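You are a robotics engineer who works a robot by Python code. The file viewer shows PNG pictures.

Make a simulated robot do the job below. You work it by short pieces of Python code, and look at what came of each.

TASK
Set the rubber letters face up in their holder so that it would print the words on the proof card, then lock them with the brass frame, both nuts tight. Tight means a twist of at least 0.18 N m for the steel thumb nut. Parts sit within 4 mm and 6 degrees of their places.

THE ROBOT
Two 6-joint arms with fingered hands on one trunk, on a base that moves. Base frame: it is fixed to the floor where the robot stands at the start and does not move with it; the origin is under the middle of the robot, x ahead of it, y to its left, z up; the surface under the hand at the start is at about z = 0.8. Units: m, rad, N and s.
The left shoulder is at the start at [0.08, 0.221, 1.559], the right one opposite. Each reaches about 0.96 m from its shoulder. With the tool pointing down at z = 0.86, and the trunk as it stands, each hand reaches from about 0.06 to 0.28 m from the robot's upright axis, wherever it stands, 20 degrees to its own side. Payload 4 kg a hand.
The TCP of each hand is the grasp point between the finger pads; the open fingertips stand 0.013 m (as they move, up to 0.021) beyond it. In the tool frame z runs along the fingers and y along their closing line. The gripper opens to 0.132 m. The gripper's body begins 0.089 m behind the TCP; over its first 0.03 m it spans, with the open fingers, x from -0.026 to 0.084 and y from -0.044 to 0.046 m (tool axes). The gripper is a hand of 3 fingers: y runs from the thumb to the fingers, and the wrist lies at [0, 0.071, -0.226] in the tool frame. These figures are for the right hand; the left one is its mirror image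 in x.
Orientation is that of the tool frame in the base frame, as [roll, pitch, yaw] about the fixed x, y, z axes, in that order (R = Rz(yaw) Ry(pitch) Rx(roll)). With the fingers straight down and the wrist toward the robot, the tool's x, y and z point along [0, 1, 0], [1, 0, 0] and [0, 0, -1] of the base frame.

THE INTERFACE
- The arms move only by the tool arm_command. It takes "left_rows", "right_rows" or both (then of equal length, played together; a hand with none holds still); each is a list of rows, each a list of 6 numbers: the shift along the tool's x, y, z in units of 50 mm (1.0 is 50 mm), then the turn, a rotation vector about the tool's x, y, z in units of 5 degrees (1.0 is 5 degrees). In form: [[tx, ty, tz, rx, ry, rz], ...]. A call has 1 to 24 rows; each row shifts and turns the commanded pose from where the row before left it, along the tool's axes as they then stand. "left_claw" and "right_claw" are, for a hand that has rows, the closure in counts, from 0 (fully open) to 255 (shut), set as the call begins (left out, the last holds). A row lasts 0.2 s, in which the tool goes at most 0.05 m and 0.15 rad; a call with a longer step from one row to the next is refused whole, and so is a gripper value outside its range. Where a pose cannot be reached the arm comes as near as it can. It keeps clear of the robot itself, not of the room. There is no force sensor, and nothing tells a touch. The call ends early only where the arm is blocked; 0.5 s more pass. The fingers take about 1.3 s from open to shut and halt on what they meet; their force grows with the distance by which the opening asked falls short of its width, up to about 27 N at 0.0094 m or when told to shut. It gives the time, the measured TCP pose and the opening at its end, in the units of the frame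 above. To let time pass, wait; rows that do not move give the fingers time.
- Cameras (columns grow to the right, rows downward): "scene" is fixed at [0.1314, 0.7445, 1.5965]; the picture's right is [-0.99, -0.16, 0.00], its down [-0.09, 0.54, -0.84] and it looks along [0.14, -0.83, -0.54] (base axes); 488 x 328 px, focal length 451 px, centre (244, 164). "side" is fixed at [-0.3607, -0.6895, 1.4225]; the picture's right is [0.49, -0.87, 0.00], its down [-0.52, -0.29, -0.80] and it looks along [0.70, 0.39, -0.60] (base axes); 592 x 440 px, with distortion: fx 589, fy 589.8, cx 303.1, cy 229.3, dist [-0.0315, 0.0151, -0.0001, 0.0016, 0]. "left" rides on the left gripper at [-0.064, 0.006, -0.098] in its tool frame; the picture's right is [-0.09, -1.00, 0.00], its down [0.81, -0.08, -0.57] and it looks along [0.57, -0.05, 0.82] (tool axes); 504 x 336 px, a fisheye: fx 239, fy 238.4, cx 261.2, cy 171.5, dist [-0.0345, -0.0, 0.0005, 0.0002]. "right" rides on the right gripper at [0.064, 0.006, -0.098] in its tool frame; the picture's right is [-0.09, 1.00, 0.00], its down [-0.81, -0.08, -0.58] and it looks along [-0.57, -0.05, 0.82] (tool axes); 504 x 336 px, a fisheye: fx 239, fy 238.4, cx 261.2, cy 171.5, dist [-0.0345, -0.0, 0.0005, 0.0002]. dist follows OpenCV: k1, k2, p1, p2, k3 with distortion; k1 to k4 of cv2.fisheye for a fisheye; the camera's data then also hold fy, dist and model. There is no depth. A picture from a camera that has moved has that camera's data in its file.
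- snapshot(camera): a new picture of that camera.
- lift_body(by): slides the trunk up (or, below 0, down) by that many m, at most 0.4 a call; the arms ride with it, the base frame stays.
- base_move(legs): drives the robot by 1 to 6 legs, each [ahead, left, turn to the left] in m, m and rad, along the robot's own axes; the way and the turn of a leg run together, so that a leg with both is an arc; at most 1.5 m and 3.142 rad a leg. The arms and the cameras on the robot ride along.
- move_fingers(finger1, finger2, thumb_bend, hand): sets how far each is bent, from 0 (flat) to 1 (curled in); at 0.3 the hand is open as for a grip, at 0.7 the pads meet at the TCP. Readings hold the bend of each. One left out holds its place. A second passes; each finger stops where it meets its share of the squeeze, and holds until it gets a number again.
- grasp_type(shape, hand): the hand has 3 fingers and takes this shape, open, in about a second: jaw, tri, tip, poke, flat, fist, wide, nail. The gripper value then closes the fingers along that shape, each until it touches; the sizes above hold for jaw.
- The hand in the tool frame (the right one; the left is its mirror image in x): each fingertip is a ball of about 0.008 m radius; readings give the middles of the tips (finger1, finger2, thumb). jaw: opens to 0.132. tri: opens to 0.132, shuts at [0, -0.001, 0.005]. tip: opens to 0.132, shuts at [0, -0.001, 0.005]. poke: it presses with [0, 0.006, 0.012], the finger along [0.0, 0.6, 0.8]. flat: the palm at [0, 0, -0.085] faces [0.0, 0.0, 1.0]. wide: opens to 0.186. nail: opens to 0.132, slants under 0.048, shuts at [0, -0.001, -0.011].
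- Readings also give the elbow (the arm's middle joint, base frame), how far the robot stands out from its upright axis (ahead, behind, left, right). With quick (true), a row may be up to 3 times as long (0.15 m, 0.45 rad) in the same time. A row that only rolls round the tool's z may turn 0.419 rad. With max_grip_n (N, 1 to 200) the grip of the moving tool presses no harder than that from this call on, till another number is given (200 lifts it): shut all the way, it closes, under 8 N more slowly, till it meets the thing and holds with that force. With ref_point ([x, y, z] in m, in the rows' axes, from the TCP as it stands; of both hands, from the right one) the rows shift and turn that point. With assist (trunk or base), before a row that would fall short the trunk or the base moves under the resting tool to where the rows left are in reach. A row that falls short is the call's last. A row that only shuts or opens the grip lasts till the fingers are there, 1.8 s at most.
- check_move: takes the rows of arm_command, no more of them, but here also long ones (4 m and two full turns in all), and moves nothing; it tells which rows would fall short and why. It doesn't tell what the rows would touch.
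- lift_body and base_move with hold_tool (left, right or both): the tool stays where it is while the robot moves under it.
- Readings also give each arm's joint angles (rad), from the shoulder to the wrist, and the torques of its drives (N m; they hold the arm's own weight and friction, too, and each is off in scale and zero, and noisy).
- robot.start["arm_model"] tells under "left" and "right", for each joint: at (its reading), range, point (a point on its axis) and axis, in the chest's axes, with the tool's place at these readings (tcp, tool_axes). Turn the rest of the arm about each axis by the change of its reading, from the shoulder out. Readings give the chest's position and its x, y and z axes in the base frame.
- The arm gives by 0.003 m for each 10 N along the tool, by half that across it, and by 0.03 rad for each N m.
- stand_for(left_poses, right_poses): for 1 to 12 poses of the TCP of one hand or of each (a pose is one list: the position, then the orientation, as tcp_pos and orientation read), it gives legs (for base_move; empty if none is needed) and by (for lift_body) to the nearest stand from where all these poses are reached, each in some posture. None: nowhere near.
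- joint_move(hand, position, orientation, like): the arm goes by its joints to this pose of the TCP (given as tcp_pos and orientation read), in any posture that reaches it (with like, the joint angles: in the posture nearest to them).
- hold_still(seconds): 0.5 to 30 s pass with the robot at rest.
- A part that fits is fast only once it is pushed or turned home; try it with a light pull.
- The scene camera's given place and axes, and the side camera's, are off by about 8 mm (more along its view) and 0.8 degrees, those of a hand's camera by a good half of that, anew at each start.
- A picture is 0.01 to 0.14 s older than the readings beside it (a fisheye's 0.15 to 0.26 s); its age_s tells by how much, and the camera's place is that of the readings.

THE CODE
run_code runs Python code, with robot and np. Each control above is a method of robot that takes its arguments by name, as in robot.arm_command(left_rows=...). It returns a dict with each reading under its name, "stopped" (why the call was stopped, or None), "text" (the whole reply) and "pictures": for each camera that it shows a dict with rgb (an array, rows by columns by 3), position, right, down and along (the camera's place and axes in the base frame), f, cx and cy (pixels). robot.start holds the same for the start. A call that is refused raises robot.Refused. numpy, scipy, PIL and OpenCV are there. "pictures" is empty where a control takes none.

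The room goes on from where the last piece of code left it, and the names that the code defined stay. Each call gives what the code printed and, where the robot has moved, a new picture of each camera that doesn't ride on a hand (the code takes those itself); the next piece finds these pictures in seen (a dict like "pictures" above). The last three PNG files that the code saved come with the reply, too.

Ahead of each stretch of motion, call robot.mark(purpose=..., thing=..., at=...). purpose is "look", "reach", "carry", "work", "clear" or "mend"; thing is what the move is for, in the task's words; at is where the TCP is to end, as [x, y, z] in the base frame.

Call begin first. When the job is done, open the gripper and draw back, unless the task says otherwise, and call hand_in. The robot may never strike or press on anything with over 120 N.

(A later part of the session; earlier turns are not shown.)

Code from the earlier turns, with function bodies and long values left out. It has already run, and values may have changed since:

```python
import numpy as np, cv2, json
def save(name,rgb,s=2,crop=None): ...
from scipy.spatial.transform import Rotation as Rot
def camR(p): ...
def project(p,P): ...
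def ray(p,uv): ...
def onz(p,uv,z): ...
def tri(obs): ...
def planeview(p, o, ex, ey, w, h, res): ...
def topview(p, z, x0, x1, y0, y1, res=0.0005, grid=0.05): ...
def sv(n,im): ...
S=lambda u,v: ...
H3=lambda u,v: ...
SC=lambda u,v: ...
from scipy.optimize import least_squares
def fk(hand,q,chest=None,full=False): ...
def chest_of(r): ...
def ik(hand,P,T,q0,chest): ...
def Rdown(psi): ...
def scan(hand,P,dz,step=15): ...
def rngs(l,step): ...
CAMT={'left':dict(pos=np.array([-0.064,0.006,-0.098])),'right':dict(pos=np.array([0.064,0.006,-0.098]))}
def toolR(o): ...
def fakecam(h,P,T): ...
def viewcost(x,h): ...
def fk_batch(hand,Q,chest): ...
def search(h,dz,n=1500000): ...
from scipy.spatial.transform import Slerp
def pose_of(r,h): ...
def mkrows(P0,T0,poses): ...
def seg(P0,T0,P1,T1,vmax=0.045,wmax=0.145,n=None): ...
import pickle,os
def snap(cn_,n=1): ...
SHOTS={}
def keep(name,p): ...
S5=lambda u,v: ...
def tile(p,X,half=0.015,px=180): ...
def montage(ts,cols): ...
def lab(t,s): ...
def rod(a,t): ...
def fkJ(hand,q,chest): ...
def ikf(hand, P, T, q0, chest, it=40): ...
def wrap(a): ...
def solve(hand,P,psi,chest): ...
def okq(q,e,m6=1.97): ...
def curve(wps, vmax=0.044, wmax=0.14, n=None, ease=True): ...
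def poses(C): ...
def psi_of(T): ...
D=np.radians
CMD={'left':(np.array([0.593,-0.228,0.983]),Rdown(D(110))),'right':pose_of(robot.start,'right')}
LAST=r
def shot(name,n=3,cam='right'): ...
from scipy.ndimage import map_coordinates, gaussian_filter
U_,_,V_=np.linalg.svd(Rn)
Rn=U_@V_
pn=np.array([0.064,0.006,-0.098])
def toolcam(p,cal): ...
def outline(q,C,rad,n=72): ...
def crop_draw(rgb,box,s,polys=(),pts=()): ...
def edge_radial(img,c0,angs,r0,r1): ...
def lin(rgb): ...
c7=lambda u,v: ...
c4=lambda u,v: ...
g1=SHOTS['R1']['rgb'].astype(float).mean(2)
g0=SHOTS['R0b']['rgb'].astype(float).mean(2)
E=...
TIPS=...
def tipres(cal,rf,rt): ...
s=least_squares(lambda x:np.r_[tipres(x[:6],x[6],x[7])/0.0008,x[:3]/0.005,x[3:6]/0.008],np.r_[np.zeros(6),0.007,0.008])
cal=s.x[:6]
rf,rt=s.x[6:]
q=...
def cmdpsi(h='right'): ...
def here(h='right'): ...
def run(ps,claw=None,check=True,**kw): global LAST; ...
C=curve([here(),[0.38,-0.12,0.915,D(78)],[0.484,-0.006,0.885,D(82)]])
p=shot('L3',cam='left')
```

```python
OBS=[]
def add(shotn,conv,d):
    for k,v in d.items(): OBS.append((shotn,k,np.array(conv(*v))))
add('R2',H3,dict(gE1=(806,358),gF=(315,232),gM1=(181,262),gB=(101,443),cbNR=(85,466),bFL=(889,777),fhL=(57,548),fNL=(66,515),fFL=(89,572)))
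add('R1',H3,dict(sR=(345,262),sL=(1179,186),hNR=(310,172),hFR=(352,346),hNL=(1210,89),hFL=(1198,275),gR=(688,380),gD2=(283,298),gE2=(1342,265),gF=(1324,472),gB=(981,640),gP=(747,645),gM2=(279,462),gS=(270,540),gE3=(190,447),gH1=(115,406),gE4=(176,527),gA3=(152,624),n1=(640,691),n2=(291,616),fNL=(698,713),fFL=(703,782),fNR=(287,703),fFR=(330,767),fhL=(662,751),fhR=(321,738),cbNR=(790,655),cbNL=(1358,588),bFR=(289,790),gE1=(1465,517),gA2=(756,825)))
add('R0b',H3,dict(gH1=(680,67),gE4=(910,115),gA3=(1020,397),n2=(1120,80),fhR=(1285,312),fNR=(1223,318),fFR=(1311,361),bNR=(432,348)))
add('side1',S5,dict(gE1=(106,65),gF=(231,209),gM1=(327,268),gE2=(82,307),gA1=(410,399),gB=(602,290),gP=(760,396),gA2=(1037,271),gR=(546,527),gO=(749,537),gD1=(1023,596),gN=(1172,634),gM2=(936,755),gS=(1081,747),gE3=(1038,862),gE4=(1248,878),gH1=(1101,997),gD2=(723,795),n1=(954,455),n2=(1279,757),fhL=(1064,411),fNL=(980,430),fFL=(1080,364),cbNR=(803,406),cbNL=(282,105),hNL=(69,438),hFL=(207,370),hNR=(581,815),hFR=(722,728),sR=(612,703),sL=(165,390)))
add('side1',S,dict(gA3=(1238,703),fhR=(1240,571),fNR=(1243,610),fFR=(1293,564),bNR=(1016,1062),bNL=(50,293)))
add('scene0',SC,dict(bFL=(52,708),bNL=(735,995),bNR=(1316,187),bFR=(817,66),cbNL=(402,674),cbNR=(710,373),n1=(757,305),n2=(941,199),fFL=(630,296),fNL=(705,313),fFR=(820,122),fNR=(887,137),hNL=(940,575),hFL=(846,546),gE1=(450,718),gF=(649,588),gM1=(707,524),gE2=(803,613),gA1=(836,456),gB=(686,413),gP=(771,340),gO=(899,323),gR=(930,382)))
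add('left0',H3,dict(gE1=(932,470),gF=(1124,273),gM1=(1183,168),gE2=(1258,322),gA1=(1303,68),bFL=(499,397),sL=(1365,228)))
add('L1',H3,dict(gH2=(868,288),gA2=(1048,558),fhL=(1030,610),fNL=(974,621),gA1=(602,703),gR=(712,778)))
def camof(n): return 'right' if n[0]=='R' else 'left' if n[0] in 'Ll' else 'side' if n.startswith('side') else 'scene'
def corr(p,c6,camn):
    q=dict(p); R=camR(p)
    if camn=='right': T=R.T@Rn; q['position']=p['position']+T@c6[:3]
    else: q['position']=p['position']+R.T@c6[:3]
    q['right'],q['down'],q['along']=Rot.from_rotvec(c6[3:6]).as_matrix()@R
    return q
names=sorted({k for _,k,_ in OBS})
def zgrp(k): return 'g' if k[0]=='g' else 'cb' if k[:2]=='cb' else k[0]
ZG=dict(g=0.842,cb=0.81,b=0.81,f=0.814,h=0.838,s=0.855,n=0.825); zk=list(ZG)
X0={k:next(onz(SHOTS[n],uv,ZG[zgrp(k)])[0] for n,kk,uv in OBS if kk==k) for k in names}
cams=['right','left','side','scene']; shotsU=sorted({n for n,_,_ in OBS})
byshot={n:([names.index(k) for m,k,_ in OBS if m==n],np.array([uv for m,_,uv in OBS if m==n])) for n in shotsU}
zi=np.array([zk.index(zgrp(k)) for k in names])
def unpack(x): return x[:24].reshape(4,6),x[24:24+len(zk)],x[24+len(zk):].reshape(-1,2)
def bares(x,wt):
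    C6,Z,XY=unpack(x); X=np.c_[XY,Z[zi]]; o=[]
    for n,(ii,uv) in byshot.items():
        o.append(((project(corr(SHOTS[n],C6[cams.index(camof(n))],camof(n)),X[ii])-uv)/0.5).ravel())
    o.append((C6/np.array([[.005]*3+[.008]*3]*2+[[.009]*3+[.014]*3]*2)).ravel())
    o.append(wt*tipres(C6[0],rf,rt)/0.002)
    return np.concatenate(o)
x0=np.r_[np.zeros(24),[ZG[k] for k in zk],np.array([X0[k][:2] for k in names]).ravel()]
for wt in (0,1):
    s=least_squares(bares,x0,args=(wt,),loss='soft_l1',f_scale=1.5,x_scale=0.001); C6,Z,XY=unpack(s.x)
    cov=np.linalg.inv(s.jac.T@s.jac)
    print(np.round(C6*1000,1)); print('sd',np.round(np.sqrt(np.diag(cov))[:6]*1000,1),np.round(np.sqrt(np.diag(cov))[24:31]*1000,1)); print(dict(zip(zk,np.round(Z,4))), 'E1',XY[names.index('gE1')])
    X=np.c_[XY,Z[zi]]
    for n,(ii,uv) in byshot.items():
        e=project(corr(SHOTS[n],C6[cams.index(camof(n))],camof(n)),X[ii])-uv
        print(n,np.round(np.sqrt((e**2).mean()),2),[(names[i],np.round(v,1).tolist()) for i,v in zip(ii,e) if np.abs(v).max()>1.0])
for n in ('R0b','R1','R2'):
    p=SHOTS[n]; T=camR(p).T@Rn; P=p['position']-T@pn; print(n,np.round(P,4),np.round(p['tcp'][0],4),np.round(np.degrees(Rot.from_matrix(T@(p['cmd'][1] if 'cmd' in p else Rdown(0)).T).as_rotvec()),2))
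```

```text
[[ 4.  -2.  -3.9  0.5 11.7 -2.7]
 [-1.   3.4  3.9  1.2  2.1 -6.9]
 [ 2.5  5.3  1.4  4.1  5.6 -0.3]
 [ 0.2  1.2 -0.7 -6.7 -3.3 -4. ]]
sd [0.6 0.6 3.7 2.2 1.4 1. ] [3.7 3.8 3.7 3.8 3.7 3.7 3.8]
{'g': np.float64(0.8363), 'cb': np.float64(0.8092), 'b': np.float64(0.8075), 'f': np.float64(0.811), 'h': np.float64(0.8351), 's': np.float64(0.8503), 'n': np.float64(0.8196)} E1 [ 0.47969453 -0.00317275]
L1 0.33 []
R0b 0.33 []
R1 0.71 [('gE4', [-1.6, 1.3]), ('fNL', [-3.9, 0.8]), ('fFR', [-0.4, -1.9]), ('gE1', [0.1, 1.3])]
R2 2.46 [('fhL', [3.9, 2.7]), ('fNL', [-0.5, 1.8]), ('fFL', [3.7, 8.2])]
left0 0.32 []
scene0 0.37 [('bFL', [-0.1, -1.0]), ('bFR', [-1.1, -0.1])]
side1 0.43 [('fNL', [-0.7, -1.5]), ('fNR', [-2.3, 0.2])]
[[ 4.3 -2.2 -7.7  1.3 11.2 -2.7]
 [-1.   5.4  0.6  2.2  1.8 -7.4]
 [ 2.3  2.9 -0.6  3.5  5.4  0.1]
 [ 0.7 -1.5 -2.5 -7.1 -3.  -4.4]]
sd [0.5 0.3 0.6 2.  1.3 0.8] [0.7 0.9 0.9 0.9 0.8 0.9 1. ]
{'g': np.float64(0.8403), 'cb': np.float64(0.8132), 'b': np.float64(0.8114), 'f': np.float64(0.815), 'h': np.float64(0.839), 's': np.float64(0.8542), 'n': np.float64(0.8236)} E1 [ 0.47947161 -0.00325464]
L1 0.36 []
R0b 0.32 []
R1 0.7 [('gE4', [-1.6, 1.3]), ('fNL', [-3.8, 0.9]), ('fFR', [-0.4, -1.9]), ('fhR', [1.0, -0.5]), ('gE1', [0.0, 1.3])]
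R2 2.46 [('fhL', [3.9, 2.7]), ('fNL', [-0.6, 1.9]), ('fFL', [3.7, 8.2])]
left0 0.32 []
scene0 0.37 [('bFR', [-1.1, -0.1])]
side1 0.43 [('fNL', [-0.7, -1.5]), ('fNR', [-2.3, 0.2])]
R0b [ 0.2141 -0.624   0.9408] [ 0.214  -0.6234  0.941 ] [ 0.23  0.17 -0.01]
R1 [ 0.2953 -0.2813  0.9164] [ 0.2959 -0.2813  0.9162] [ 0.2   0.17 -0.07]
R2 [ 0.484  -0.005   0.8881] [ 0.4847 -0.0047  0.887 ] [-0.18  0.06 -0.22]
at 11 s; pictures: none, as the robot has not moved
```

```python
bad={('R2','fhL'),('R2','fNL'),('R2','fFL'),('R1','fNL'),('R1','fFR'),('R1','gE4'),('side1','fNR'),('side1','fNL')}
OBS=[o for o in OBS if (o[0],o[1]) not in bad]
byshot={n:([names.index(k) for m,k,_ in OBS if m==n],np.array([uv for m,_,uv in OBS if m==n])) for n in shotsU}
s=least_squares(bares,s.x,args=(1,),loss='soft_l1',f_scale=1.5,x_scale=0.001); C6,Z,XY=unpack(s.x)
CAL=dict(zip(cams,C6.copy())); print(np.round(C6*1000,1)); ZZ=dict(zip(zk,Z)); print({k:round(v,4) for k,v in ZZ.items()})
PT={k:np.r_[XY[i],Z[zi[i]]] for i,k in enumerate(names)}
for k,v in PT.items(): print(k,np.round(v,4),end='; ')
def cc_(n): return corr(SHOTS[n],CAL[camof(n)],camof(n))
save('a.png',SHOTS['R2']['rgb'],14,(235,80,305,145))
hc=(PT['hNL']+PT['hNR']+PT['hFL']+PT['hFR'])/4; du=PT['hNL']+PT['hFL']-PT['hNR']-PT['hFR']; TH=np.arctan2(du[1],du[0])-np.pi/2; print(hc,np.degrees(TH),np.linalg.norm(du)/2)
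eV=np.array([np.cos(TH),np.sin(TH),0]); eU=np.array([-np.sin(TH),np.cos(TH),0])
sv('b.png',planeview(cc_('R1'),hc+0.14*eU+0.05*eV,-eU,-eV,0.28,0.1,0.0002))
ts=[cv2.resize(np.ascontiguousarray(SHOTS[n]['rgb'][y:y+45,x:x+45]),None,fx=9,fy=9,interpolation=cv2.INTER_CUBIC) for n,x,y in (('R2',90,50),('R2',48,58),('R1',208,97),('R1',228,183),('R1',418,60),('R1',76,125))]
sv('c.png',montage(ts,3))
```

```text
[[ 4.7 -2.2 -7.8  3.1 11.3 -3.5]
 [-0.3  5.1  0.1  3.4  2.7 -6.9]
 [ 0.   2.4 -2.1  3.7  3.   0.9]
 [ 1.3 -0.5 -2.8 -8.1 -2.6 -5.6]]
{'g': np.float64(0.8406), 'cb': np.float64(0.8135), 'b': np.float64(0.8115), 'f': np.float64(0.8159), 'h': np.float64(0.8391), 's': np.float64(0.8545), 'n': np.float64(0.824)}
bFL [ 0.6939 -0.0129  0.8115]; bFR [ 0.4544 -0.755   0.8115]; bNL [0.3152 0.1105 0.8115]; bNR [ 0.0725 -0.6295  0.8115]; cbNL [ 0.5255 -0.0564  0.8135]; cbNR [ 0.4334 -0.3418  0.8135]; fFL [ 0.504  -0.4198  0.8159]; fFR [ 0.4287 -0.6592  0.8159]; fNL [ 0.4526 -0.4023  0.8159]; fNR [ 0.3761 -0.6407  0.8159]; fhL [ 0.4721 -0.4264  0.8159]; fhR [ 0.4081 -0.6371  0.8159]; gA1 [ 0.3354 -0.2366  0.8406]; gA2 [ 0.5175 -0.395   0.8406]; gA3 [ 0.2831 -0.6599  0.8406]; gB [ 0.4277 -0.2633  0.8406]; gD1 [ 0.3376 -0.4629  0.8406]; gD2 [ 0.2098 -0.4218  0.8406]; gE1 [ 0.4793 -0.0033  0.8406]; gE2 [ 0.3269 -0.1044  0.8406]; gE3 [ 0.2277 -0.512   0.8406]; gE4 [ 0.25   -0.5671  0.8406]; gF [ 0.4092 -0.1124  0.8406]; gH1 [ 0.188  -0.5467  0.8406]; gH2 [ 0.591  -0.2601  0.8406]; gM1 [ 0.3928 -0.1667  0.8406]; gM2 [ 0.2557 -0.4687  0.8406]; gN [ 0.3426 -0.5103  0.8406]; gO [ 0.323  -0.3739  0.8406]; gP [ 0.3959 -0.3429  0.8406]; gR [ 0.2954 -0.3151  0.8406]; gS [ 0.2798 -0.5046  0.8406]; hFL [ 0.3169 -0.1638  0.8391]; hFR [ 0.2375 -0.4079  0.8391]; hNL [ 0.2627 -0.146   0.8391]; hNR [ 0.1829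 -0.389   0.8391]; n1 [ 0.4196 -0.4058  0.824 ]; n2 [ 0.3226 -0.5538  0.824 ]; sL [ 0.2838 -0.1724  0.8545]; sR [ 0.2154 -0.3821  0.8545]; [ 0.25000539 -0.27668261  0.83914812] -18.101691311183092 0.2562211114959139
at 11 s; pictures: a.png, b.png, c.png
```

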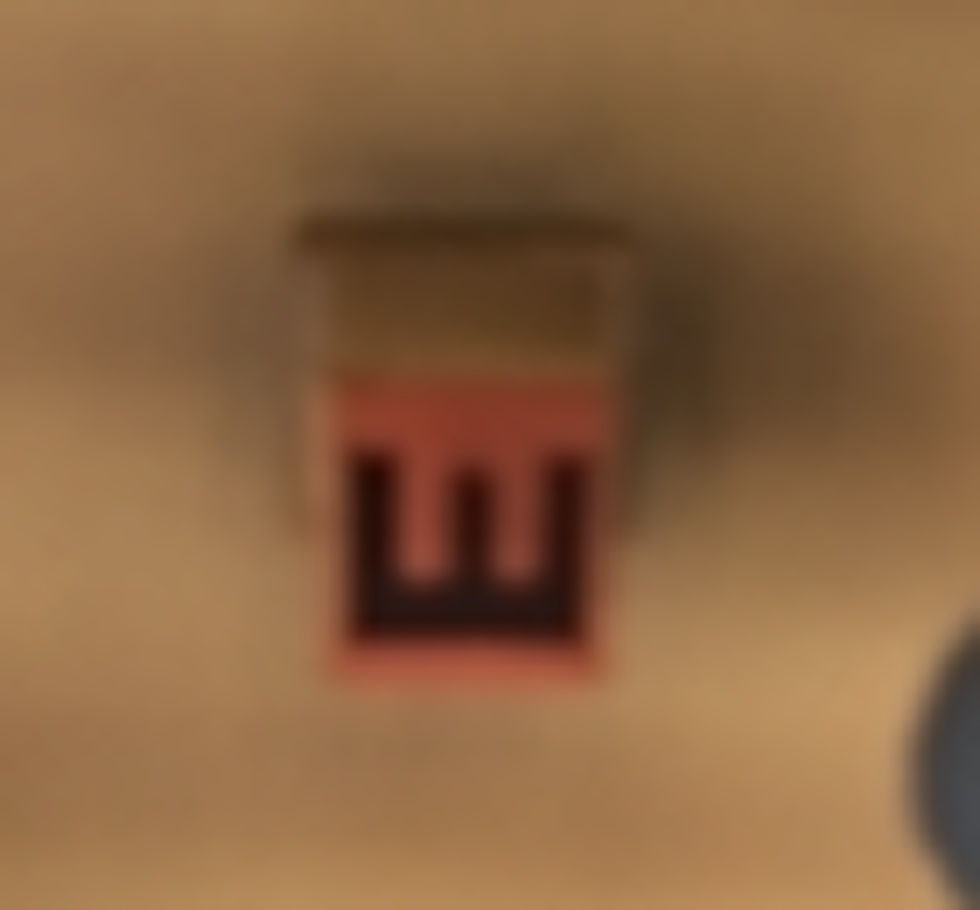

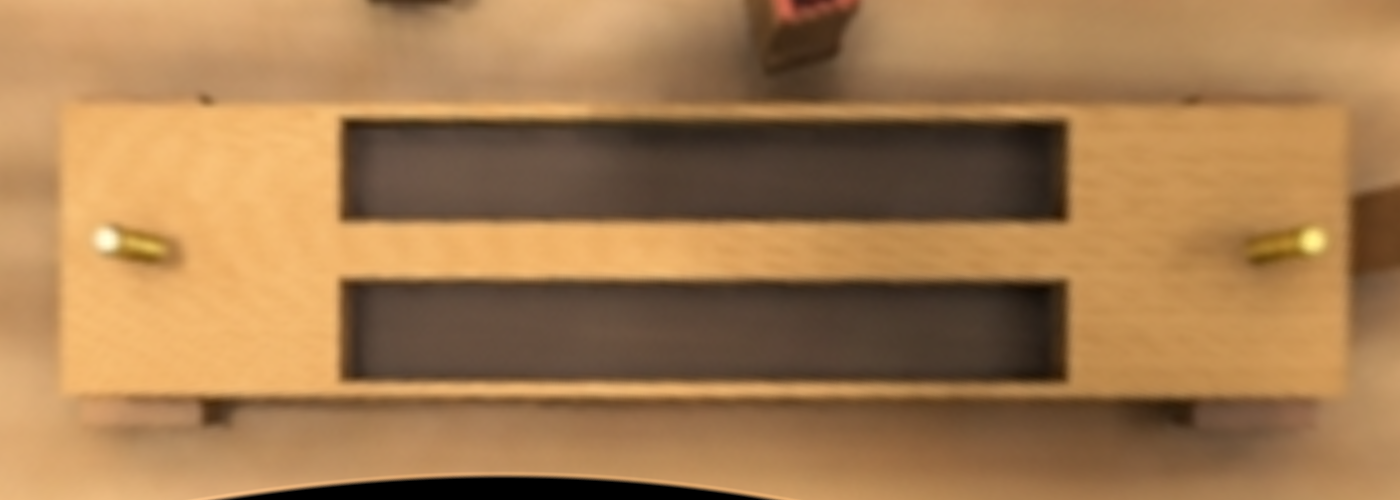

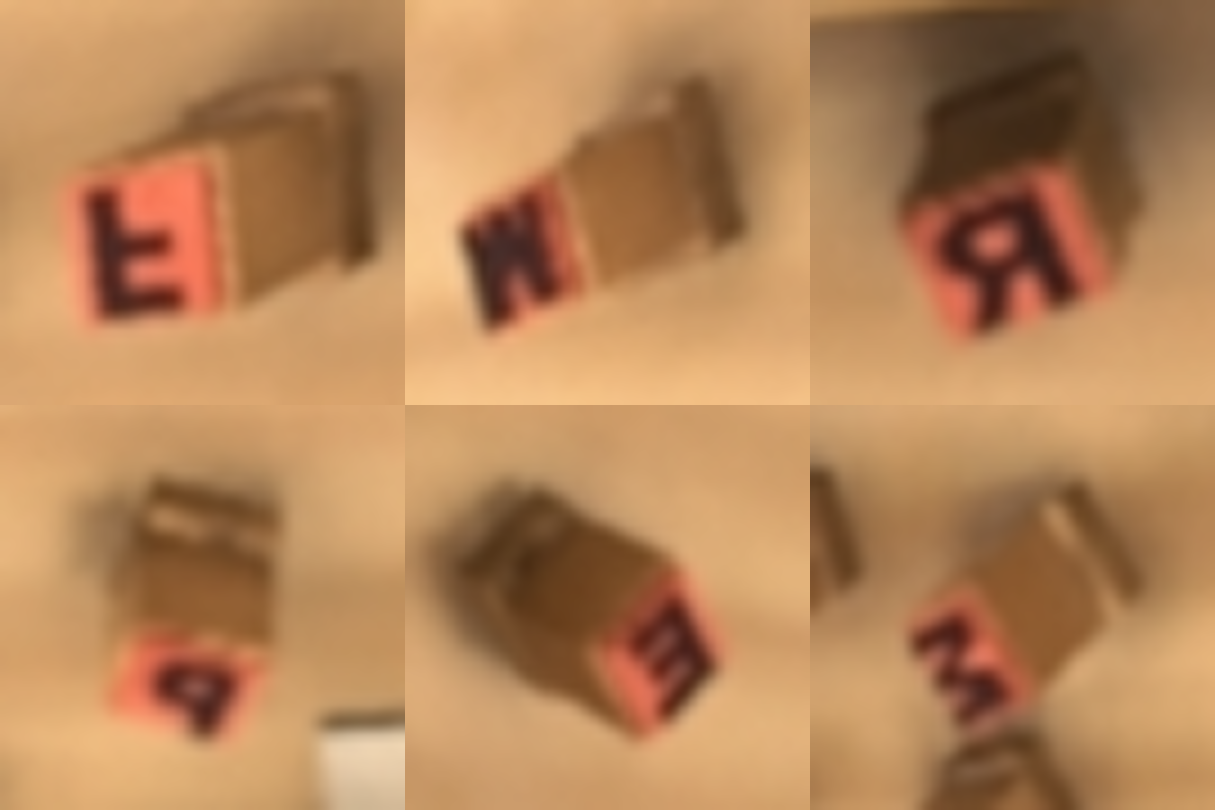

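```python
import time
# glyph stencils (as printed, x right, y up, unit = mm, centred), drawn from strokes
GR=0.1; GN=200
def stencil(ch):
    im=np.zeros((GN,GN),np.uint8); f=lambda pts:np.round((np.array(pts,float)*[1,-1]/GR+GN/2-0.5)*16).astype(np.int32)
    def poly(pts,v=255): cv2.fillPoly(im,[f(pts)],v,cv2.LINE_8,4)
    def rect(x0,x1,y0,y1,v=255): poly([(x0,y0),(x1,y0),(x1,y1),(x0,y1)],v)
    def bowl(x0,xc,x1,y0,y1,v=255):
        t=np.linspace(-np.pi/2,np.pi/2,30); poly([(x0,y0)]+[(xc+(x1-xc)*np.cos(a_)**0.8,(y0+y1)/2+(y1-y0)/2*np.sin(a_)) for a_ in t*0.9999]+[(x0,y1)],v)
    h=5.6; s=2.6; b=2.1
    if ch in 'EF':
        w=4.4; rect(-w,-w+s,-h,h); rect(-w,w,h-b,h); rect(-w,w-0.5,-b/2+0.2,b/2+0.2)
        if ch=='E': rect(-w,w,-h,-h+b)
    elif ch=='H': w=5.0; rect(-w,-w+s,-h,h); rect(w-s,w,-h,h); rect(-w,w,-b/2+0.2,b/2+0.2)
    elif ch=='N': w=5.0; rect(-w,-w+s-.1,-h,h); rect(w-s+.1,w,-h,h); poly([(-w,h),(-w+3.1,h),(w,-h),(w-3.1,-h)])
    elif ch=='M': w=6.2; rect(-w,-w+s-.1,-h,h); rect(w-s+.1,w,-h,h); poly([(-w+0.9,h),(-w+3.6,h),(0,-0.3),(w-3.6,h),(w-0.9,h),(0.9,-3.4),(-0.9,-3.4)])
    elif ch=='A': w=5.8; poly([(-w,-h),(-1.6,h),(1.6,h),(w,-h),(w-2.8,-h),(0,2.9),(-w+2.8,-h)]); rect(-3.5,3.5,-3.6,-1.6)
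    elif ch=='D': w=5.2; bowl(-w,-0.8,w,-h,h); bowl(-w+s,-1.0,w-s-.1,-h+b,h-b,0)
    elif ch in 'PR':
        w=4.6 if ch=='P' else 5.0; bowl(-w,0.6 if ch=='P' else 0,-w+9.1,-1.4 if ch=='P' else -1.0,h); bowl(-w+s,0,-w+6.4,0.6 if ch=='P' else 0.9,h-b,0); rect(-w,-w+s,-h,h)
        if ch=='R': poly([(-1.0,-0.5),(2.2,-0.2),(w,-h),(w-3,-h)])
    return gaussian_filter(im[:,::-1]/255.0,1.0)   # mirrored
STEN={ch:stencil(ch) for ch in 'EFHNMADPR'}
# letter frame: origin in the middle of the glyph's top, X to the right, Y glyph up, Z up
DIM=dict(w=0.0175,d=0.014,df=0.019,H=0.029,hf=0.006,hg=0.001,hp=0.003,wp=0.0165,dp=0.0135,gs=1.0,gx=1.0,sig=1.1)
def boxhit(o,d,lo,hi):
    inv=1/d; t0=(lo-o)*inv; t1=(hi-o)*inv; tn=np.minimum(t0,t1); tf=np.maximum(t0,t1).min(1); ax=tn.argmax(1); tn=tn.max(1)
    return np.where((tn<tf)&(tn>0),tn,np.inf),ax
SS=3
def grid_rays(q,box):
    x0,y0,x1,y1=box; u=x0-0.5+(np.arange((x1-x0)*SS)+0.5)/SS; v=y0-0.5+(np.arange((y1-y0)*SS)+0.5)/SS
    U,V=np.meshgrid(u,v); jr=np.random.RandomState(0); U=U+(jr.rand(*U.shape)-.5)/SS; V=V+(jr.rand(*U.shape)-.5)/SS
    return ray(q,np.c_[U.ravel(),V.ravel()]),U.shape
def down(m,shape,sig):
    a_=m.reshape(shape[0]//SS,SS,shape[1]//SS,SS).mean((1,3)); return cv2.GaussianBlur(a_.astype(np.float32),(0,0),sig,borderType=cv2.BORDER_REPLICATE)
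def letter_boxes(m):
    return [(np.array([-m['w']/2,-m['df']/2,-m['H']]),np.array([m['w']/2,m['df']/2,-m['H']+m['hf']])),
            (np.array([-m['w']/2,-m['d']/2,-m['H']]),np.array([m['w']/2,m['d']/2,-m['hg']-m['hp']])),
            (np.array([-m['wp']/2,-m['dp']/2,-m['H']/2]),np.array([m['wp']/2,m['dp']/2,-m['hg']]))]
def render_letter(q,rays,X,R,ch,m):
    o=R.T@(q['position']-X); d=rays@R; d=np.where(np.abs(d)<1e-9,1e-9,d)
    best=np.full(len(d),np.inf); lab_=np.zeros(len(d),int)
    for i,(lo,hi) in enumerate(letter_boxes(m)):
        t,ax=boxhit(o,d,lo,hi); k=t<best-1e-7; best[k]=t[k]; lab_[k]=1+3*i+ax[k]
    g=np.zeros(len(d))
    for z in (0,-m['hg']/2,-m['hg']):
        t=(z-o[2])/d[:,2]; px=(o[0]+t*d[:,0])*1000/(m['gs']*m['gx'])/GR+GN/2-.5; py=-(o[1]+t*d[:,1])*1000/m['gs']/GR+GN/2-.5
        g=np.maximum(g,map_coordinates(STEN[ch],[py,px],order=1))
    return lab_,g,np.where(np.isfinite(best),o[2]+np.where(np.isfinite(best),best,0)*d[:,2],0)
def Rz(phi): # letter whose glyph-up has azimuth phi
    return np.array([[np.sin(phi),np.cos(phi),0],[-np.cos(phi),np.sin(phi),0],[0,0,1]])
def letter_corners(X,R,m=None):
    m=m or DIM; return np.array([X+R@np.array([x,y,z]) for lo,hi in letter_boxes(m) for x in (lo[0],hi[0]) for y in (lo[1],hi[1]) for z in (lo[2],hi[2])])
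class View:
    def __init__(s,q,X,R,ch,pad=4,mask=None):
        uv=project(q,letter_corners(X,R)); s.box=(max(0,int(uv[:,0].min())-pad-2),max(0,int(uv[:,1].min())-pad-2),min(q['rgb'].shape[1],int(uv[:,0].max())+pad+3),min(q['rgb'].shape[0],int(uv[:,1].max())+pad+3))
        x0,y0,x1,y1=s.box; s.q=q; s.ch=ch; s.rays,s.shape=grid_rays(q,s.box); s.img=q['rgb'][y0:y1,x0:x1].astype(float)
        hull=np.zeros(s.img.shape[:2],np.uint8); cv2.fillConvexPoly(hull,cv2.convexHull(np.round(uv-[x0,y0]).astype(np.int32)),1)
        s.W=cv2.dilate(hull,cv2.getStructuringElement(cv2.MORPH_ELLIPSE,(2*pad+1,2*pad+1))).astype(float)
        if mask is not None: s.W*=mask[y0:y1,x0:x1]
        s.k=s.W>0; yy,xx=np.mgrid[0:y1-y0,0:x1-x0]; s.xx=xx/(x1-x0)*2-1; s.yy=yy/(y1-y0)*2-1
    def basis(s,X,R,m):
        lab_,g,z=render_letter(s.q,s.rays,X,R,s.ch,m); B=[]
        bg=down((lab_==0)*(1-g),s.shape,m['sig'])
        for i in range(4):
            for j in range(4-i): B.append(bg*s.xx**i*s.yy**j)
        for l in range(1,10): B.append(down((lab_==l)*(1-g),s.shape,m['sig']))
        for l in (4,5): B.append(down((lab_==l)*(z/0.015+1),s.shape,m['sig']))
        B.append(down((lab_==3)*1.0,s.shape,m['sig'])*s.xx)
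        B.append(down(g,s.shape,m['sig']))
        return np.stack(B,-1)
    def res(s,X,R,m,show=False):
        B=s.basis(X,R,m); A=B[s.k]; y=s.img[s.k]
        c0=np.zeros((A.shape[1],3)); c0[10:16]=[130,85,45]; c0[16:19]=[210,100,80]; c0[-1]=[45,25,28]; c0[0]=y.mean(0)
        lam=np.full(A.shape[1],0.02); lam[10:19]=0.1
        c_=c0+np.linalg.solve(A.T@A+np.diag(lam),A.T@(y-A@c0))
        if show:
            syn=np.clip(B@c_,0,255); syn[~s.k]=s.img[~s.k]*0.4
            return cv2.resize(np.concatenate([s.img,syn],1).astype(np.uint8),None,fx=7,fy=7,interpolation=cv2.INTER_CUBIC)
        return (A@c_-y).ravel()
def gn(f,x0,steps,iters=8,prior=None,verbose=False):
    x=np.array(x0,float); steps=np.array(steps,float); r0=f(x); cost=lambda r,x:(r@r)+(0 if prior is None else np.sum(((x-prior[0])/prior[1])**2)*prior[2]**2)
    for it in range(iters):
        J=np.stack([(f(x+np.eye(len(x))[i]*steps[i])-f(x-np.eye(len(x))[i]*steps[i]))/2 for i in range(len(x))],1)
        A=J.T@J; b=-J.T@r0
        if prior is not None: w=(steps/prior[1])**2*prior[2]**2; A=A+np.diag(w); b=b-w*(x-prior[0])/steps
        dx=np.linalg.solve(A+1e-4*np.diag(np.diag(A))+1e-9*np.eye(len(x)),b); ok=False
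        for a_ in (1.5,1,0.5,0.2):
            xn=x+a_*dx*steps; r1=f(xn)
            if cost(r1,xn)<cost(r0,x): x,r0,ok=xn,r1,True; break
        if verbose: print(it,np.sqrt((r0**2).mean()))
        if not ok or np.abs(dx).max()<0.05: break
    return x,np.sqrt((r0**2).mean())
def pad_to(ts):
    h=max(t.shape[0] for t in ts); w=max(t.shape[1] for t in ts)
    return [np.pad(t,((0,h-t.shape[0]),(0,w-t.shape[1]),(0,0))) for t in ts]
t0=time.time()
items=[('R2','E1',88),('R2','F',-17),('R2','M1',-4),('R1','R',178),('R1','P',150),('R1','E2',-150),('R0b','A3',-130),('R0b','E4',-22),('R0b','H1',88)]
VS=[];PS=[]
for n,k,ph in items:
    X=PT['g'+k].copy(); v=View(cc_(n),X,Rz(D(ph)),k[0])
    x,e=gn(lambda x:v.res(np.r_[x[:2],X[2]],Rz(x[2]),DIM),[X[0],X[1],D(ph)],[2e-4,2e-4,0.02]); print(k,np.round(x[:2]-X[:2],4),round(np.degrees(x[2]),1),round(e,1))
    VS.append(View(cc_(n),np.r_[x[:2],X[2]],Rz(x[2]),k[0])); PS.append(x)
print(time.time()-t0)
sv('a.png',montage(pad_to([v.res(np.r_[x[:2],ZZ['g']],Rz(x[2]),DIM,True) for v,x in zip(VS,PS)]),3))
```

```text
E1 [ 0.0003 -0.0003] 76.1 6.4
F [-0.0002 -0.0007] -19.4 7.0
M1 [-0.0009 -0.0016] -8.4 7.5
R [-0.0004 -0.0001] 177.0 8.9
P [ 0.0012 -0.0012] 141.9 6.5
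E2 [-0.0001  0.0011] -148.8 7.1
A3 [ 0.0004 -0.0005] -129.3 6.7
E4 [ 0.0002 -0.0002] -24.1 8.2
H1 [-0.      0.0002] 85.1 9.4
7.265434980392456
at 11 s; pictures: none, as the robot has not moved
```

View /workdir/runs/start0/a.png

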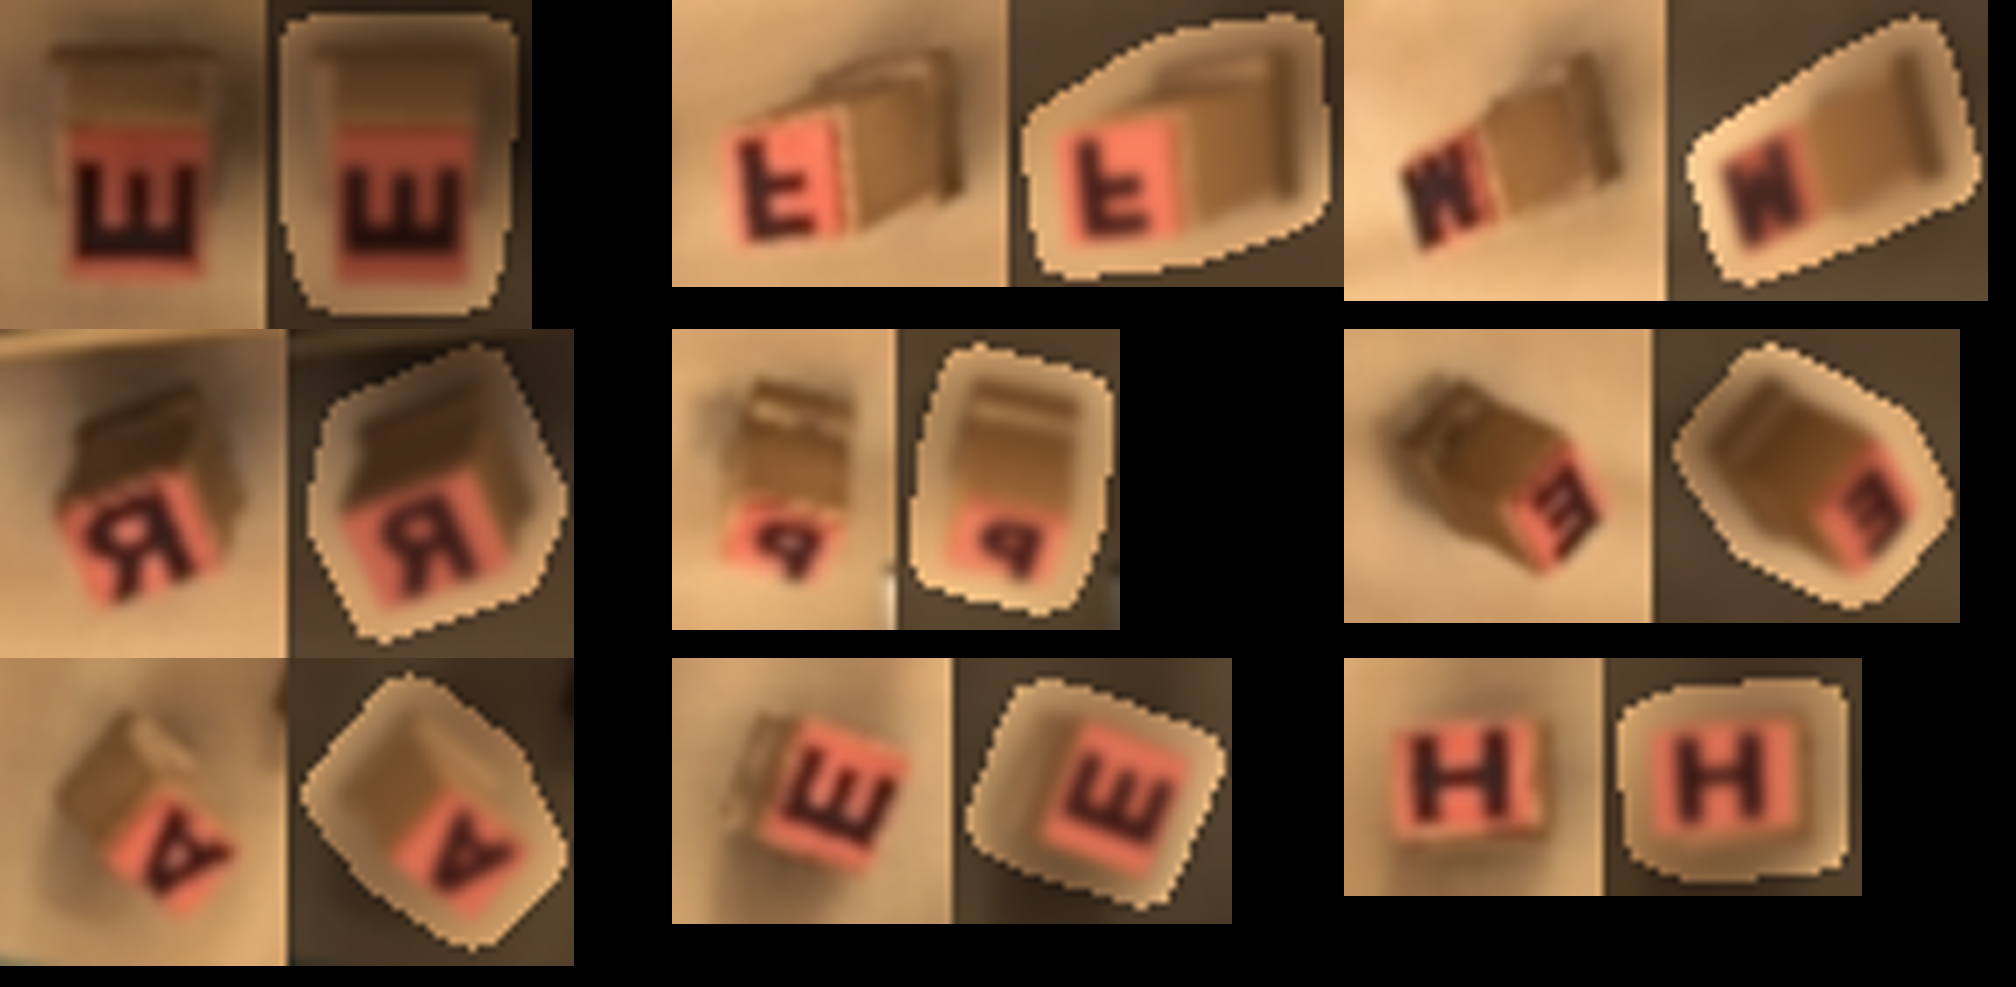

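```python
t0=time.time()
keys=['w','d','df','H','hf','hg','hp','wp','dp','gs','gx','sig']; st=[3e-4]*9+[0.03,0.03,0.08]
for rep in range(4):
    def f(x):
        m=dict(zip(keys,x)); return np.concatenate([v.res(np.r_[p_[:2],ZZ['g']],Rz(p_[2]),m) for v,p_ in zip(VS,PS)])
    x,e=gn(f,[DIM[k] for k in keys],st,iters=3); DIM=dict(zip(keys,x))
    for i,v in enumerate(VS):
        PS[i],e1=gn(lambda x:v.res(np.r_[x[:2],ZZ['g']],Rz(x[2]),DIM),PS[i],[2e-4,2e-4,0.02],iters=3)
    print({k:round(v,4) for k,v in DIM.items()},round(e,2))
print(time.time()-t0)
for it,x in zip(items,PS): print(it[1],np.round(x[:2],4),round(np.degrees(x[2]),1))
sv('fit.png',montage(pad_to([v.res(np.r_[x[:2],ZZ['g']],Rz(x[2]),DIM,True) for v,x in zip(VS,PS)][:6]),2))
```

```text
{'w': np.float64(0.0169), 'd': np.float64(0.014), 'df': np.float64(0.0181), 'H': np.float64(0.0298), 'hf': np.float64(0.0068), 'hg': np.float64(0.001), 'hp': np.float64(0.0027), 'wp': np.float64(0.015), 'dp': np.float64(0.0127), 'gs': np.float64(1.0427), 'gx': np.float64(1.0572), 'sig': np.float64(0.824)} 6.23
{'w': np.float64(0.0169), 'd': np.float64(0.0139), 'df': np.float64(0.0181), 'H': np.float64(0.0298), 'hf': np.float64(0.0068), 'hg': np.float64(0.0009), 'hp': np.float64(0.0027), 'wp': np.float64(0.0146), 'dp': np.float64(0.0125), 'gs': np.float64(1.0394), 'gx': np.float64(1.069), 'sig': np.float64(0.8932)} 5.98
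{'w': np.float64(0.0169), 'd': np.float64(0.0139), 'df': np.float64(0.0181), 'H': np.float64(0.0298), 'hf': np.float64(0.0068), 'hg': np.float64(0.0009), 'hp': np.float64(0.0027), 'wp': np.float64(0.0146), 'dp': np.float64(0.0125), 'gs': np.float64(1.0394), 'gx': np.float64(1.069), 'sig': np.float64(0.8932)} 5.96
{'w': np.float64(0.0169), 'd': np.float64(0.0139), 'df': np.float64(0.0181), 'H': np.float64(0.0298), 'hf': np.float64(0.0068), 'hg': np.float64(0.0009), 'hp': np.float64(0.0027), 'wp': np.float64(0.0146), 'dp': np.float64(0.0125), 'gs': np.float64(1.0394), 'gx': np.float64(1.069), 'sig': np.float64(0.8932)} 5.96
35.253899574279785
E1 [ 0.4795 -0.0035] 76.1
F [ 0.409  -0.1128] -20.2
M1 [ 0.3919 -0.1683] -8.4
R [ 0.2951 -0.3153] 177.4
P [ 0.397  -0.3442] 140.4
E2 [ 0.3266 -0.1035] -150.3
A3 [ 0.2836 -0.6602] -128.7
E4 [ 0.2503 -0.5671] -23.9
H1 [ 0.188  -0.5465] 84.5
at 11 s; pictures: fit.png
```

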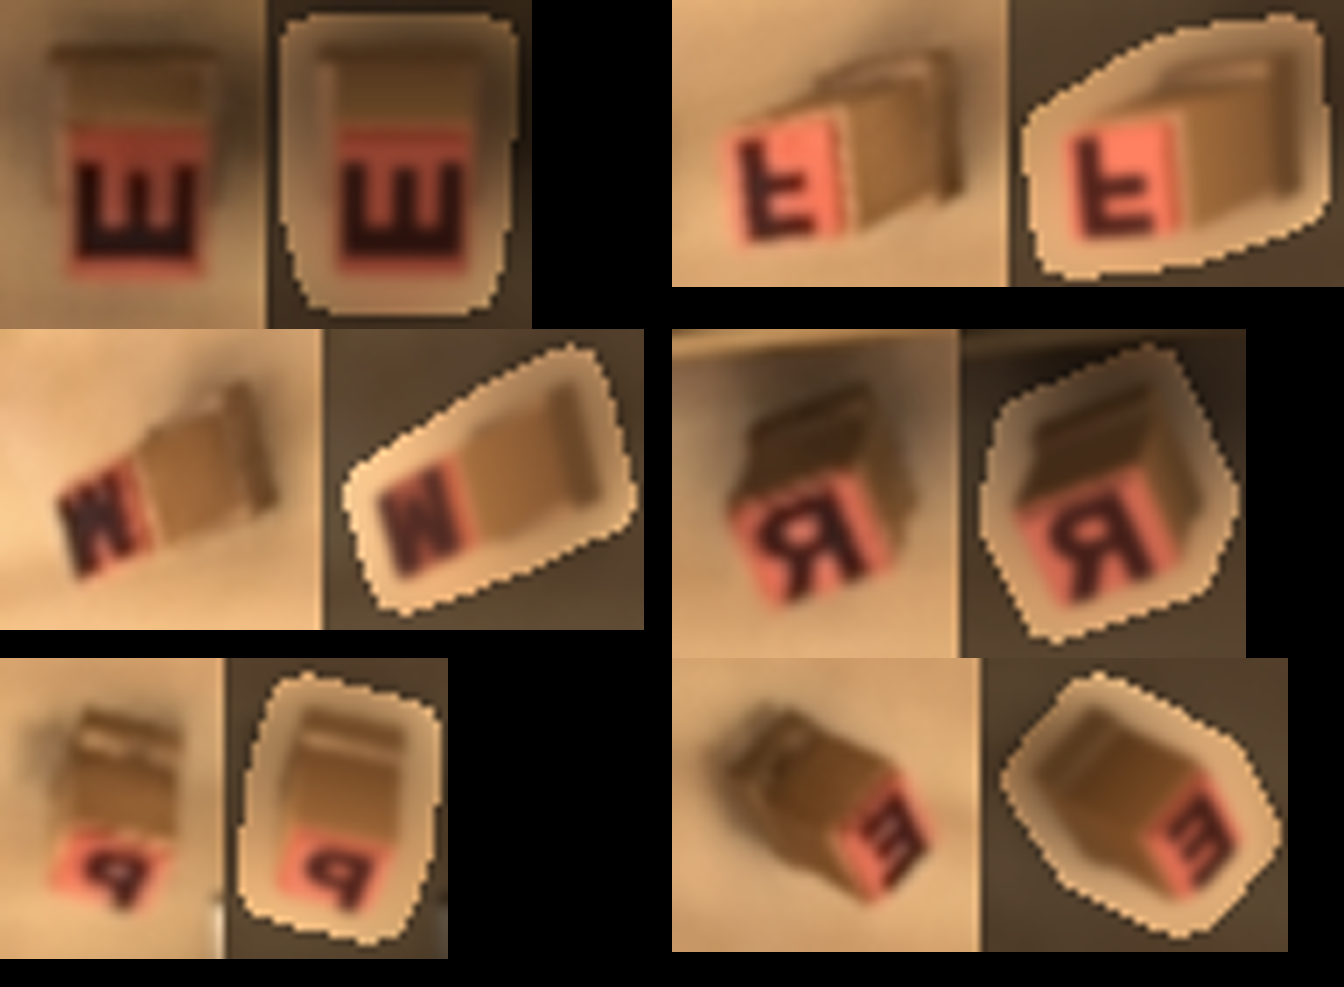

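```python
def campose(p):
    T=camR(p).T@Rn; U_,_,V_=np.linalg.svd(T); T=U_@V_; return p['position']-T@pn,T
def tocmd(p,P,T):
    # commanded pose that should put the tool at P,T, given the following error seen in shot p
    Pm,Tm=campose(p); Pc,Tc=p['cmd']; return Pc+(np.array(P)-Pm),(T@Tm.T)@Tc
def interp(A,B,fr):
    sl=Slerp([0,1],Rot.from_matrix([A[1],B[1]])); o=[]
    for f in fr:
        fxy,fz=(f,f) if np.isscalar(f) else f
        o.append((A[0]+(B[0]-A[0])*np.array([fxy,fxy,fz]),sl(fxy).as_matrix()))
    return o
def fit_table(n,k,x0,show=None,mask=None,z=None):
    z=z or ZZ['g']; x=np.array(x0,float)
    for rep in range(2):
        v=View(cc_(n),np.r_[x[:2],z],Rz(x[2]),k[0],mask=mask)
        x,e=gn(lambda x:v.res(np.r_[x[:2],z],Rz(x[2]),DIM),x,[2e-4,2e-4,0.02] if rep else [5e-4,5e-4,0.05])
    if show: sv(show,v.res(np.r_[x[:2],z],Rz(x[2]),DIM,True))
    return x,e
LP={it[1]:x.copy() for it,x in zip(items,PS)}
x=LP['E1']; G=tocmd(SHOTS['R2'],[x[0],x[1],0.837],Rdown(x[2]))
robot.mark(purpose='reach',thing='rubber letter E',at=[x[0],x[1],0.837])
run(interp(CMD['right'],G,[(0.7,0.3),(1,0.7),(1,0.93),(1,1)]))
p=shot('R3'); print(campose(p)[0],np.degrees(psi_of(campose(p)[1])))
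x3,e=fit_table('R3','E1',x,'fit.png'); print(x3,np.degrees(x3[2]),e)
save('right.png',p['rgb'],6,(170,70,370,230))
keep('side4',snap('side',4)); save('side.png',SHOTS['side4']['rgb'],8,(160,80,270,170))
```

```text
t 12.5 stopped None cmd [ 0.4795 -0.0045  0.8339] 76.3 err mm [0.4 1.3 0.9] deg [-0.06  0.17 -0.04] w 0.0339 q [-0.602, 0.511, 0.0, 0.586, -0.443, -1.648, -0.637] trunk 0.028
[ 0.47818918 -0.00257496  0.83379107] 76.2876386293793
[ 0.47613398 -0.00150131  1.32395361] 75.85695408854556 6.501801681984581
at 13 s; pictures: scene, side, fit.png, right.png, side.png
```

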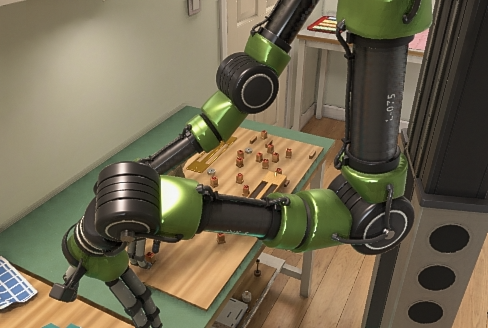

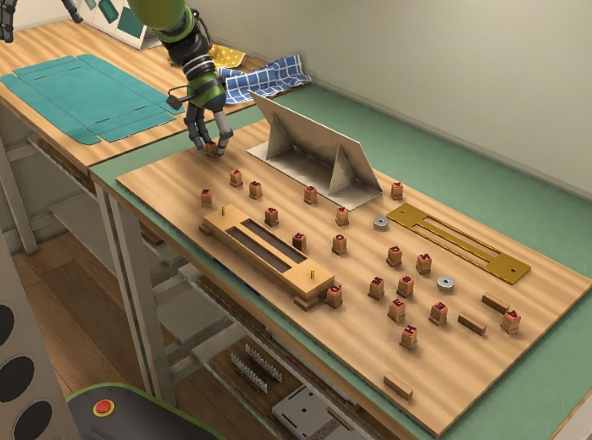

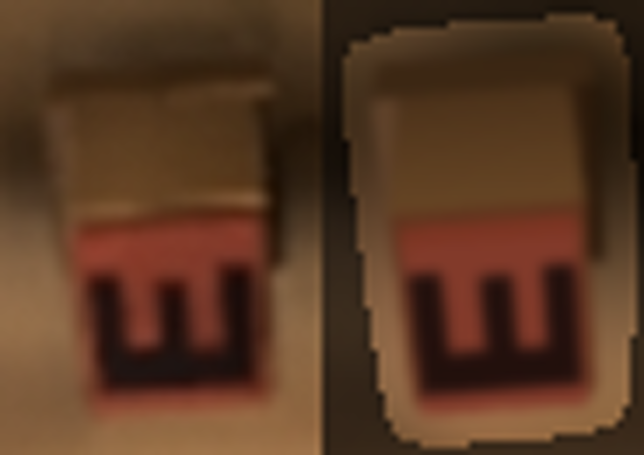

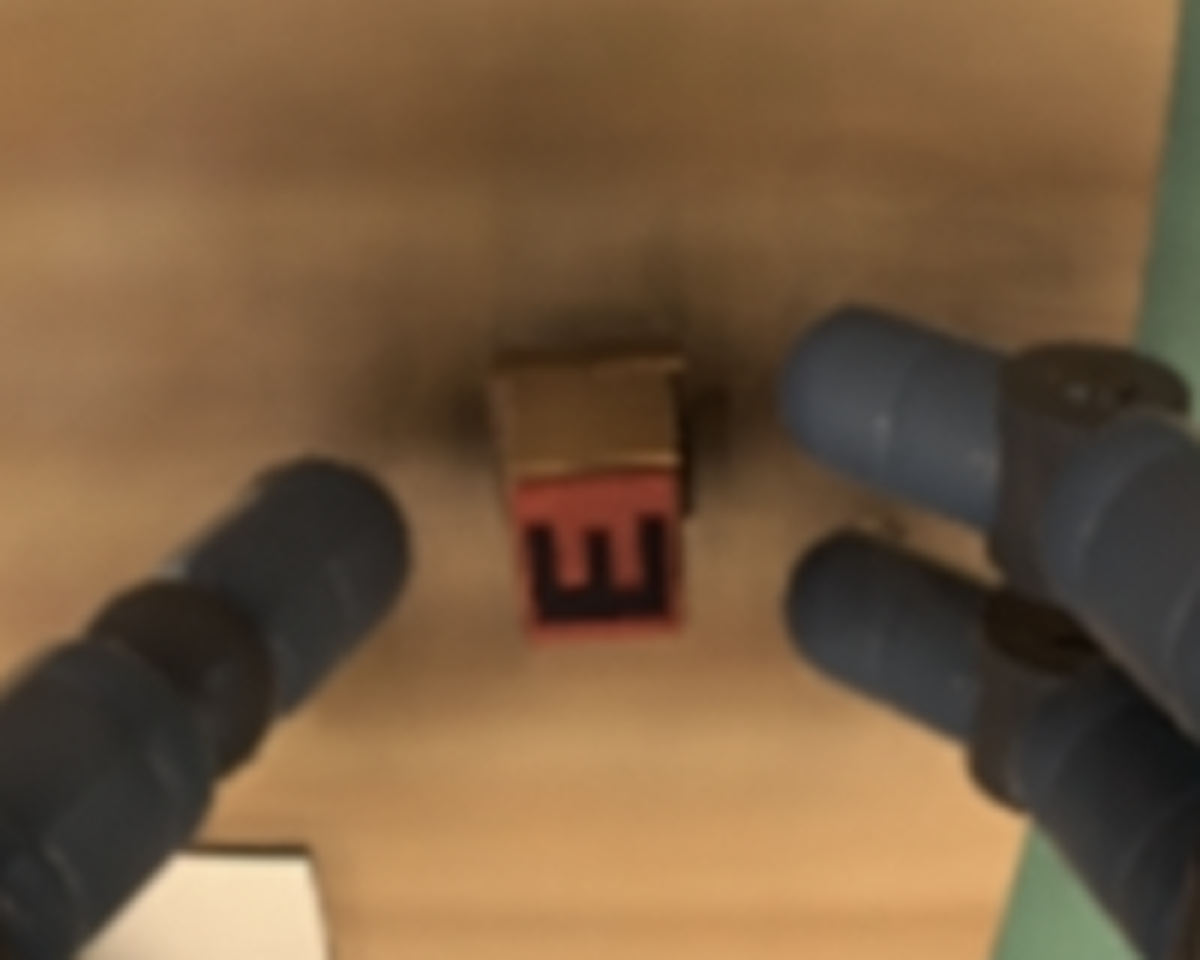

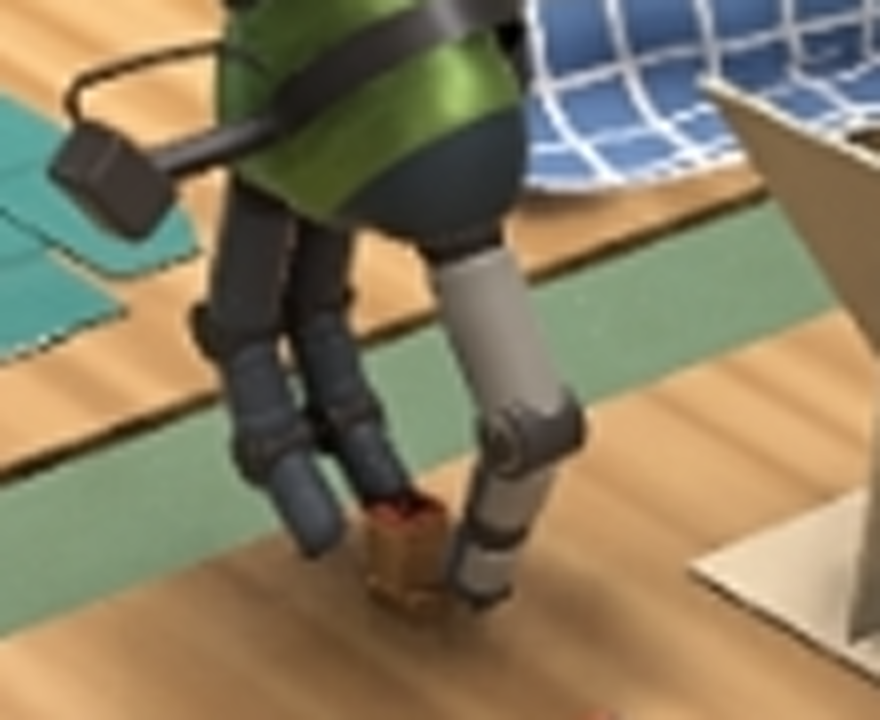

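```python
for i in range(3):
    p=snap('right',1); print(p['position'],p['along'],p['age_s'])
p=shot('R3b'); x3,e=fit_table('R3b','E1',x3); print(x3,e)
def intool(n,X):
    P,T=campose(SHOTS[n]); return T.T@(X-P)
for n in ('R2','R3b'):
    x=LP['E1'] if n=='R2' else x3; X=np.r_[x[:2],ZZ['g']]; v=View(cc_(n),X,Rz(x[2]),'E')
    y,e=gn(lambda x:v.res(x[:3],Rz(x[3]),DIM),np.r_[X,x[2]],[2e-4,2e-4,5e-4,0.02],iters=12)
    p=SHOTS[n]; print(n,np.round(y,4),e,'tool',np.round(intool(n,y[:3]),4),'ray',np.round(intool(n,X),4),'cam',np.round(campose(p)[0],4),'read',p['tcp'][0],'cmd',np.round(p['cmd'][0],4),
       np.round(np.degrees(Rot.from_matrix(campose(p)[1]@p['cmd'][1].T).as_rotvec()),2),np.round(np.degrees(Rot.from_matrix(p['tcp'][1]@p['cmd'][1].T).as_rotvec()),2))
print(LAST['text'])
```

```text
[0.4178 0.0185 0.932 ] [ 0.5417 -0.1879 -0.8193] 0.219
[0.4178 0.0185 0.932 ] [ 0.5417 -0.1879 -0.8193] 0.219
[0.4178 0.0185 0.932 ] [ 0.5417 -0.1879 -0.8193] 0.219
[ 0.47613398 -0.00150131  1.32395361] 6.614652019747457
R2 [ 0.4802 -0.0037  0.8389  1.3258] 4.450137339958585 tool [0.0039 0.0009 0.0492] ray [0.0046 0.001  0.0475] cam [ 0.484  -0.005   0.8881] read [ 0.4847 -0.0047  0.887 ] cmd [ 0.484 -0.006  0.885] [-0.18  0.06 -0.22] [-0.16 -0.09 -0.11]
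R3b [ 0.4776 -0.0019  0.8384  1.3209] 6.499862438298316 tool [ 0.0008  0.0005 -0.0046] ray [ 0.0023  0.0005 -0.0068] cam [ 0.4782 -0.0026  0.8338] read [ 0.4799 -0.0032  0.8348] cmd [ 0.4795 -0.0045  0.8339] [-0.22  0.3  -0.02] [-0.06  0.17 -0.04]
time_s: 12.5
left_tcp_pos: [0.401, 0.33, 1.0517]
left_orientation: [-3.136, 0.004, -1.833]
left_grip_width: 0.1318
left_shape: jaw
left_bend: [0.3, 0.3, 0.3]
left_fingertips: [[-0.0121, 0.0745, 0.005], [0.0122, 0.0746, 0.0044], [0.0005, -0.075, 0.0038]]
left_joint angles: [0.466, -0.241, 0.0, 2.187, 0.45, -1.401, 2.461]
left_joint torques: [0.78, 4.75, 0.0, 7.03, 0.31, 0.43, 0.01]
left_elbow: [0.0345, 0.1976, 1.1882]
right_tcp_pos: [0.4799, -0.0032, 0.8348]
right_orientation: [3.14, -0.002, 2.902]
right_grip_width: 0.0339
right_shape: jaw
right_bend: [0.6, 0.6, 0.6]
right_fingertips: [[0.0116, 0.0247, 0.0057], [-0.0119, 0.0252, 0.0048], [0.0001, -0.0256, 0.0039]]
right_joint angles: [-0.602, 0.511, 0.0, 0.586, -0.443, -1.648, -0.637]
right_joint torques: [-0.77, 15.95, -0.04, 4.15, -0.04, -0.34, 0.12]
right_elbow: [0.2588, -0.0982, 1.2514]
right joints allow a turn about the tool's z of: [0.524, -2.094]
trunk travel left (down, up): [-0.812, 0.028]
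robot x, y, heading: [-0.0004, 0.0034, -0.003]
stands out: [0.557, 0.29, 0.42, 0.319]
chest position: [0.0028, 0.0007, 1.5579]
chest axes: [[1.0, 0.0, -0.0018], [0.0, 1.0, -0.0008], [0.0018, 0.0008, 1.0]]
at 13 s; pictures: none, as the robot has not moved
```

```python
run([CMD['right']],claw=255,max_grip_n=8)
print(LAST['right_fingertips'],LAST['right_bend'])
p=shot('R4'); save('right.png',p['rgb'],6,(170,70,370,230))
keep('side5',snap('side',4)); save('side.png',SHOTS['side5']['rgb'],8,(160,80,270,170))
```

```text
t 14.3 stopped None cmd [ 0.4795 -0.0045  0.8339] 76.3 err mm [0.6 1.  1. ] deg [-0.06  0.17 -0.04] w 0.0106 q [-0.602, 0.51, 0.0, 0.588, -0.443, -1.648, -0.639] trunk 0.028
[[0.0119, 0.0136, 0.0054], [-0.0126, 0.0093, 0.0039], [-0.0001, -0.0121, 0.004]] [0.67, 0.7, 0.67]
at 14 s; pictures: scene, side, right.png, side.png
```

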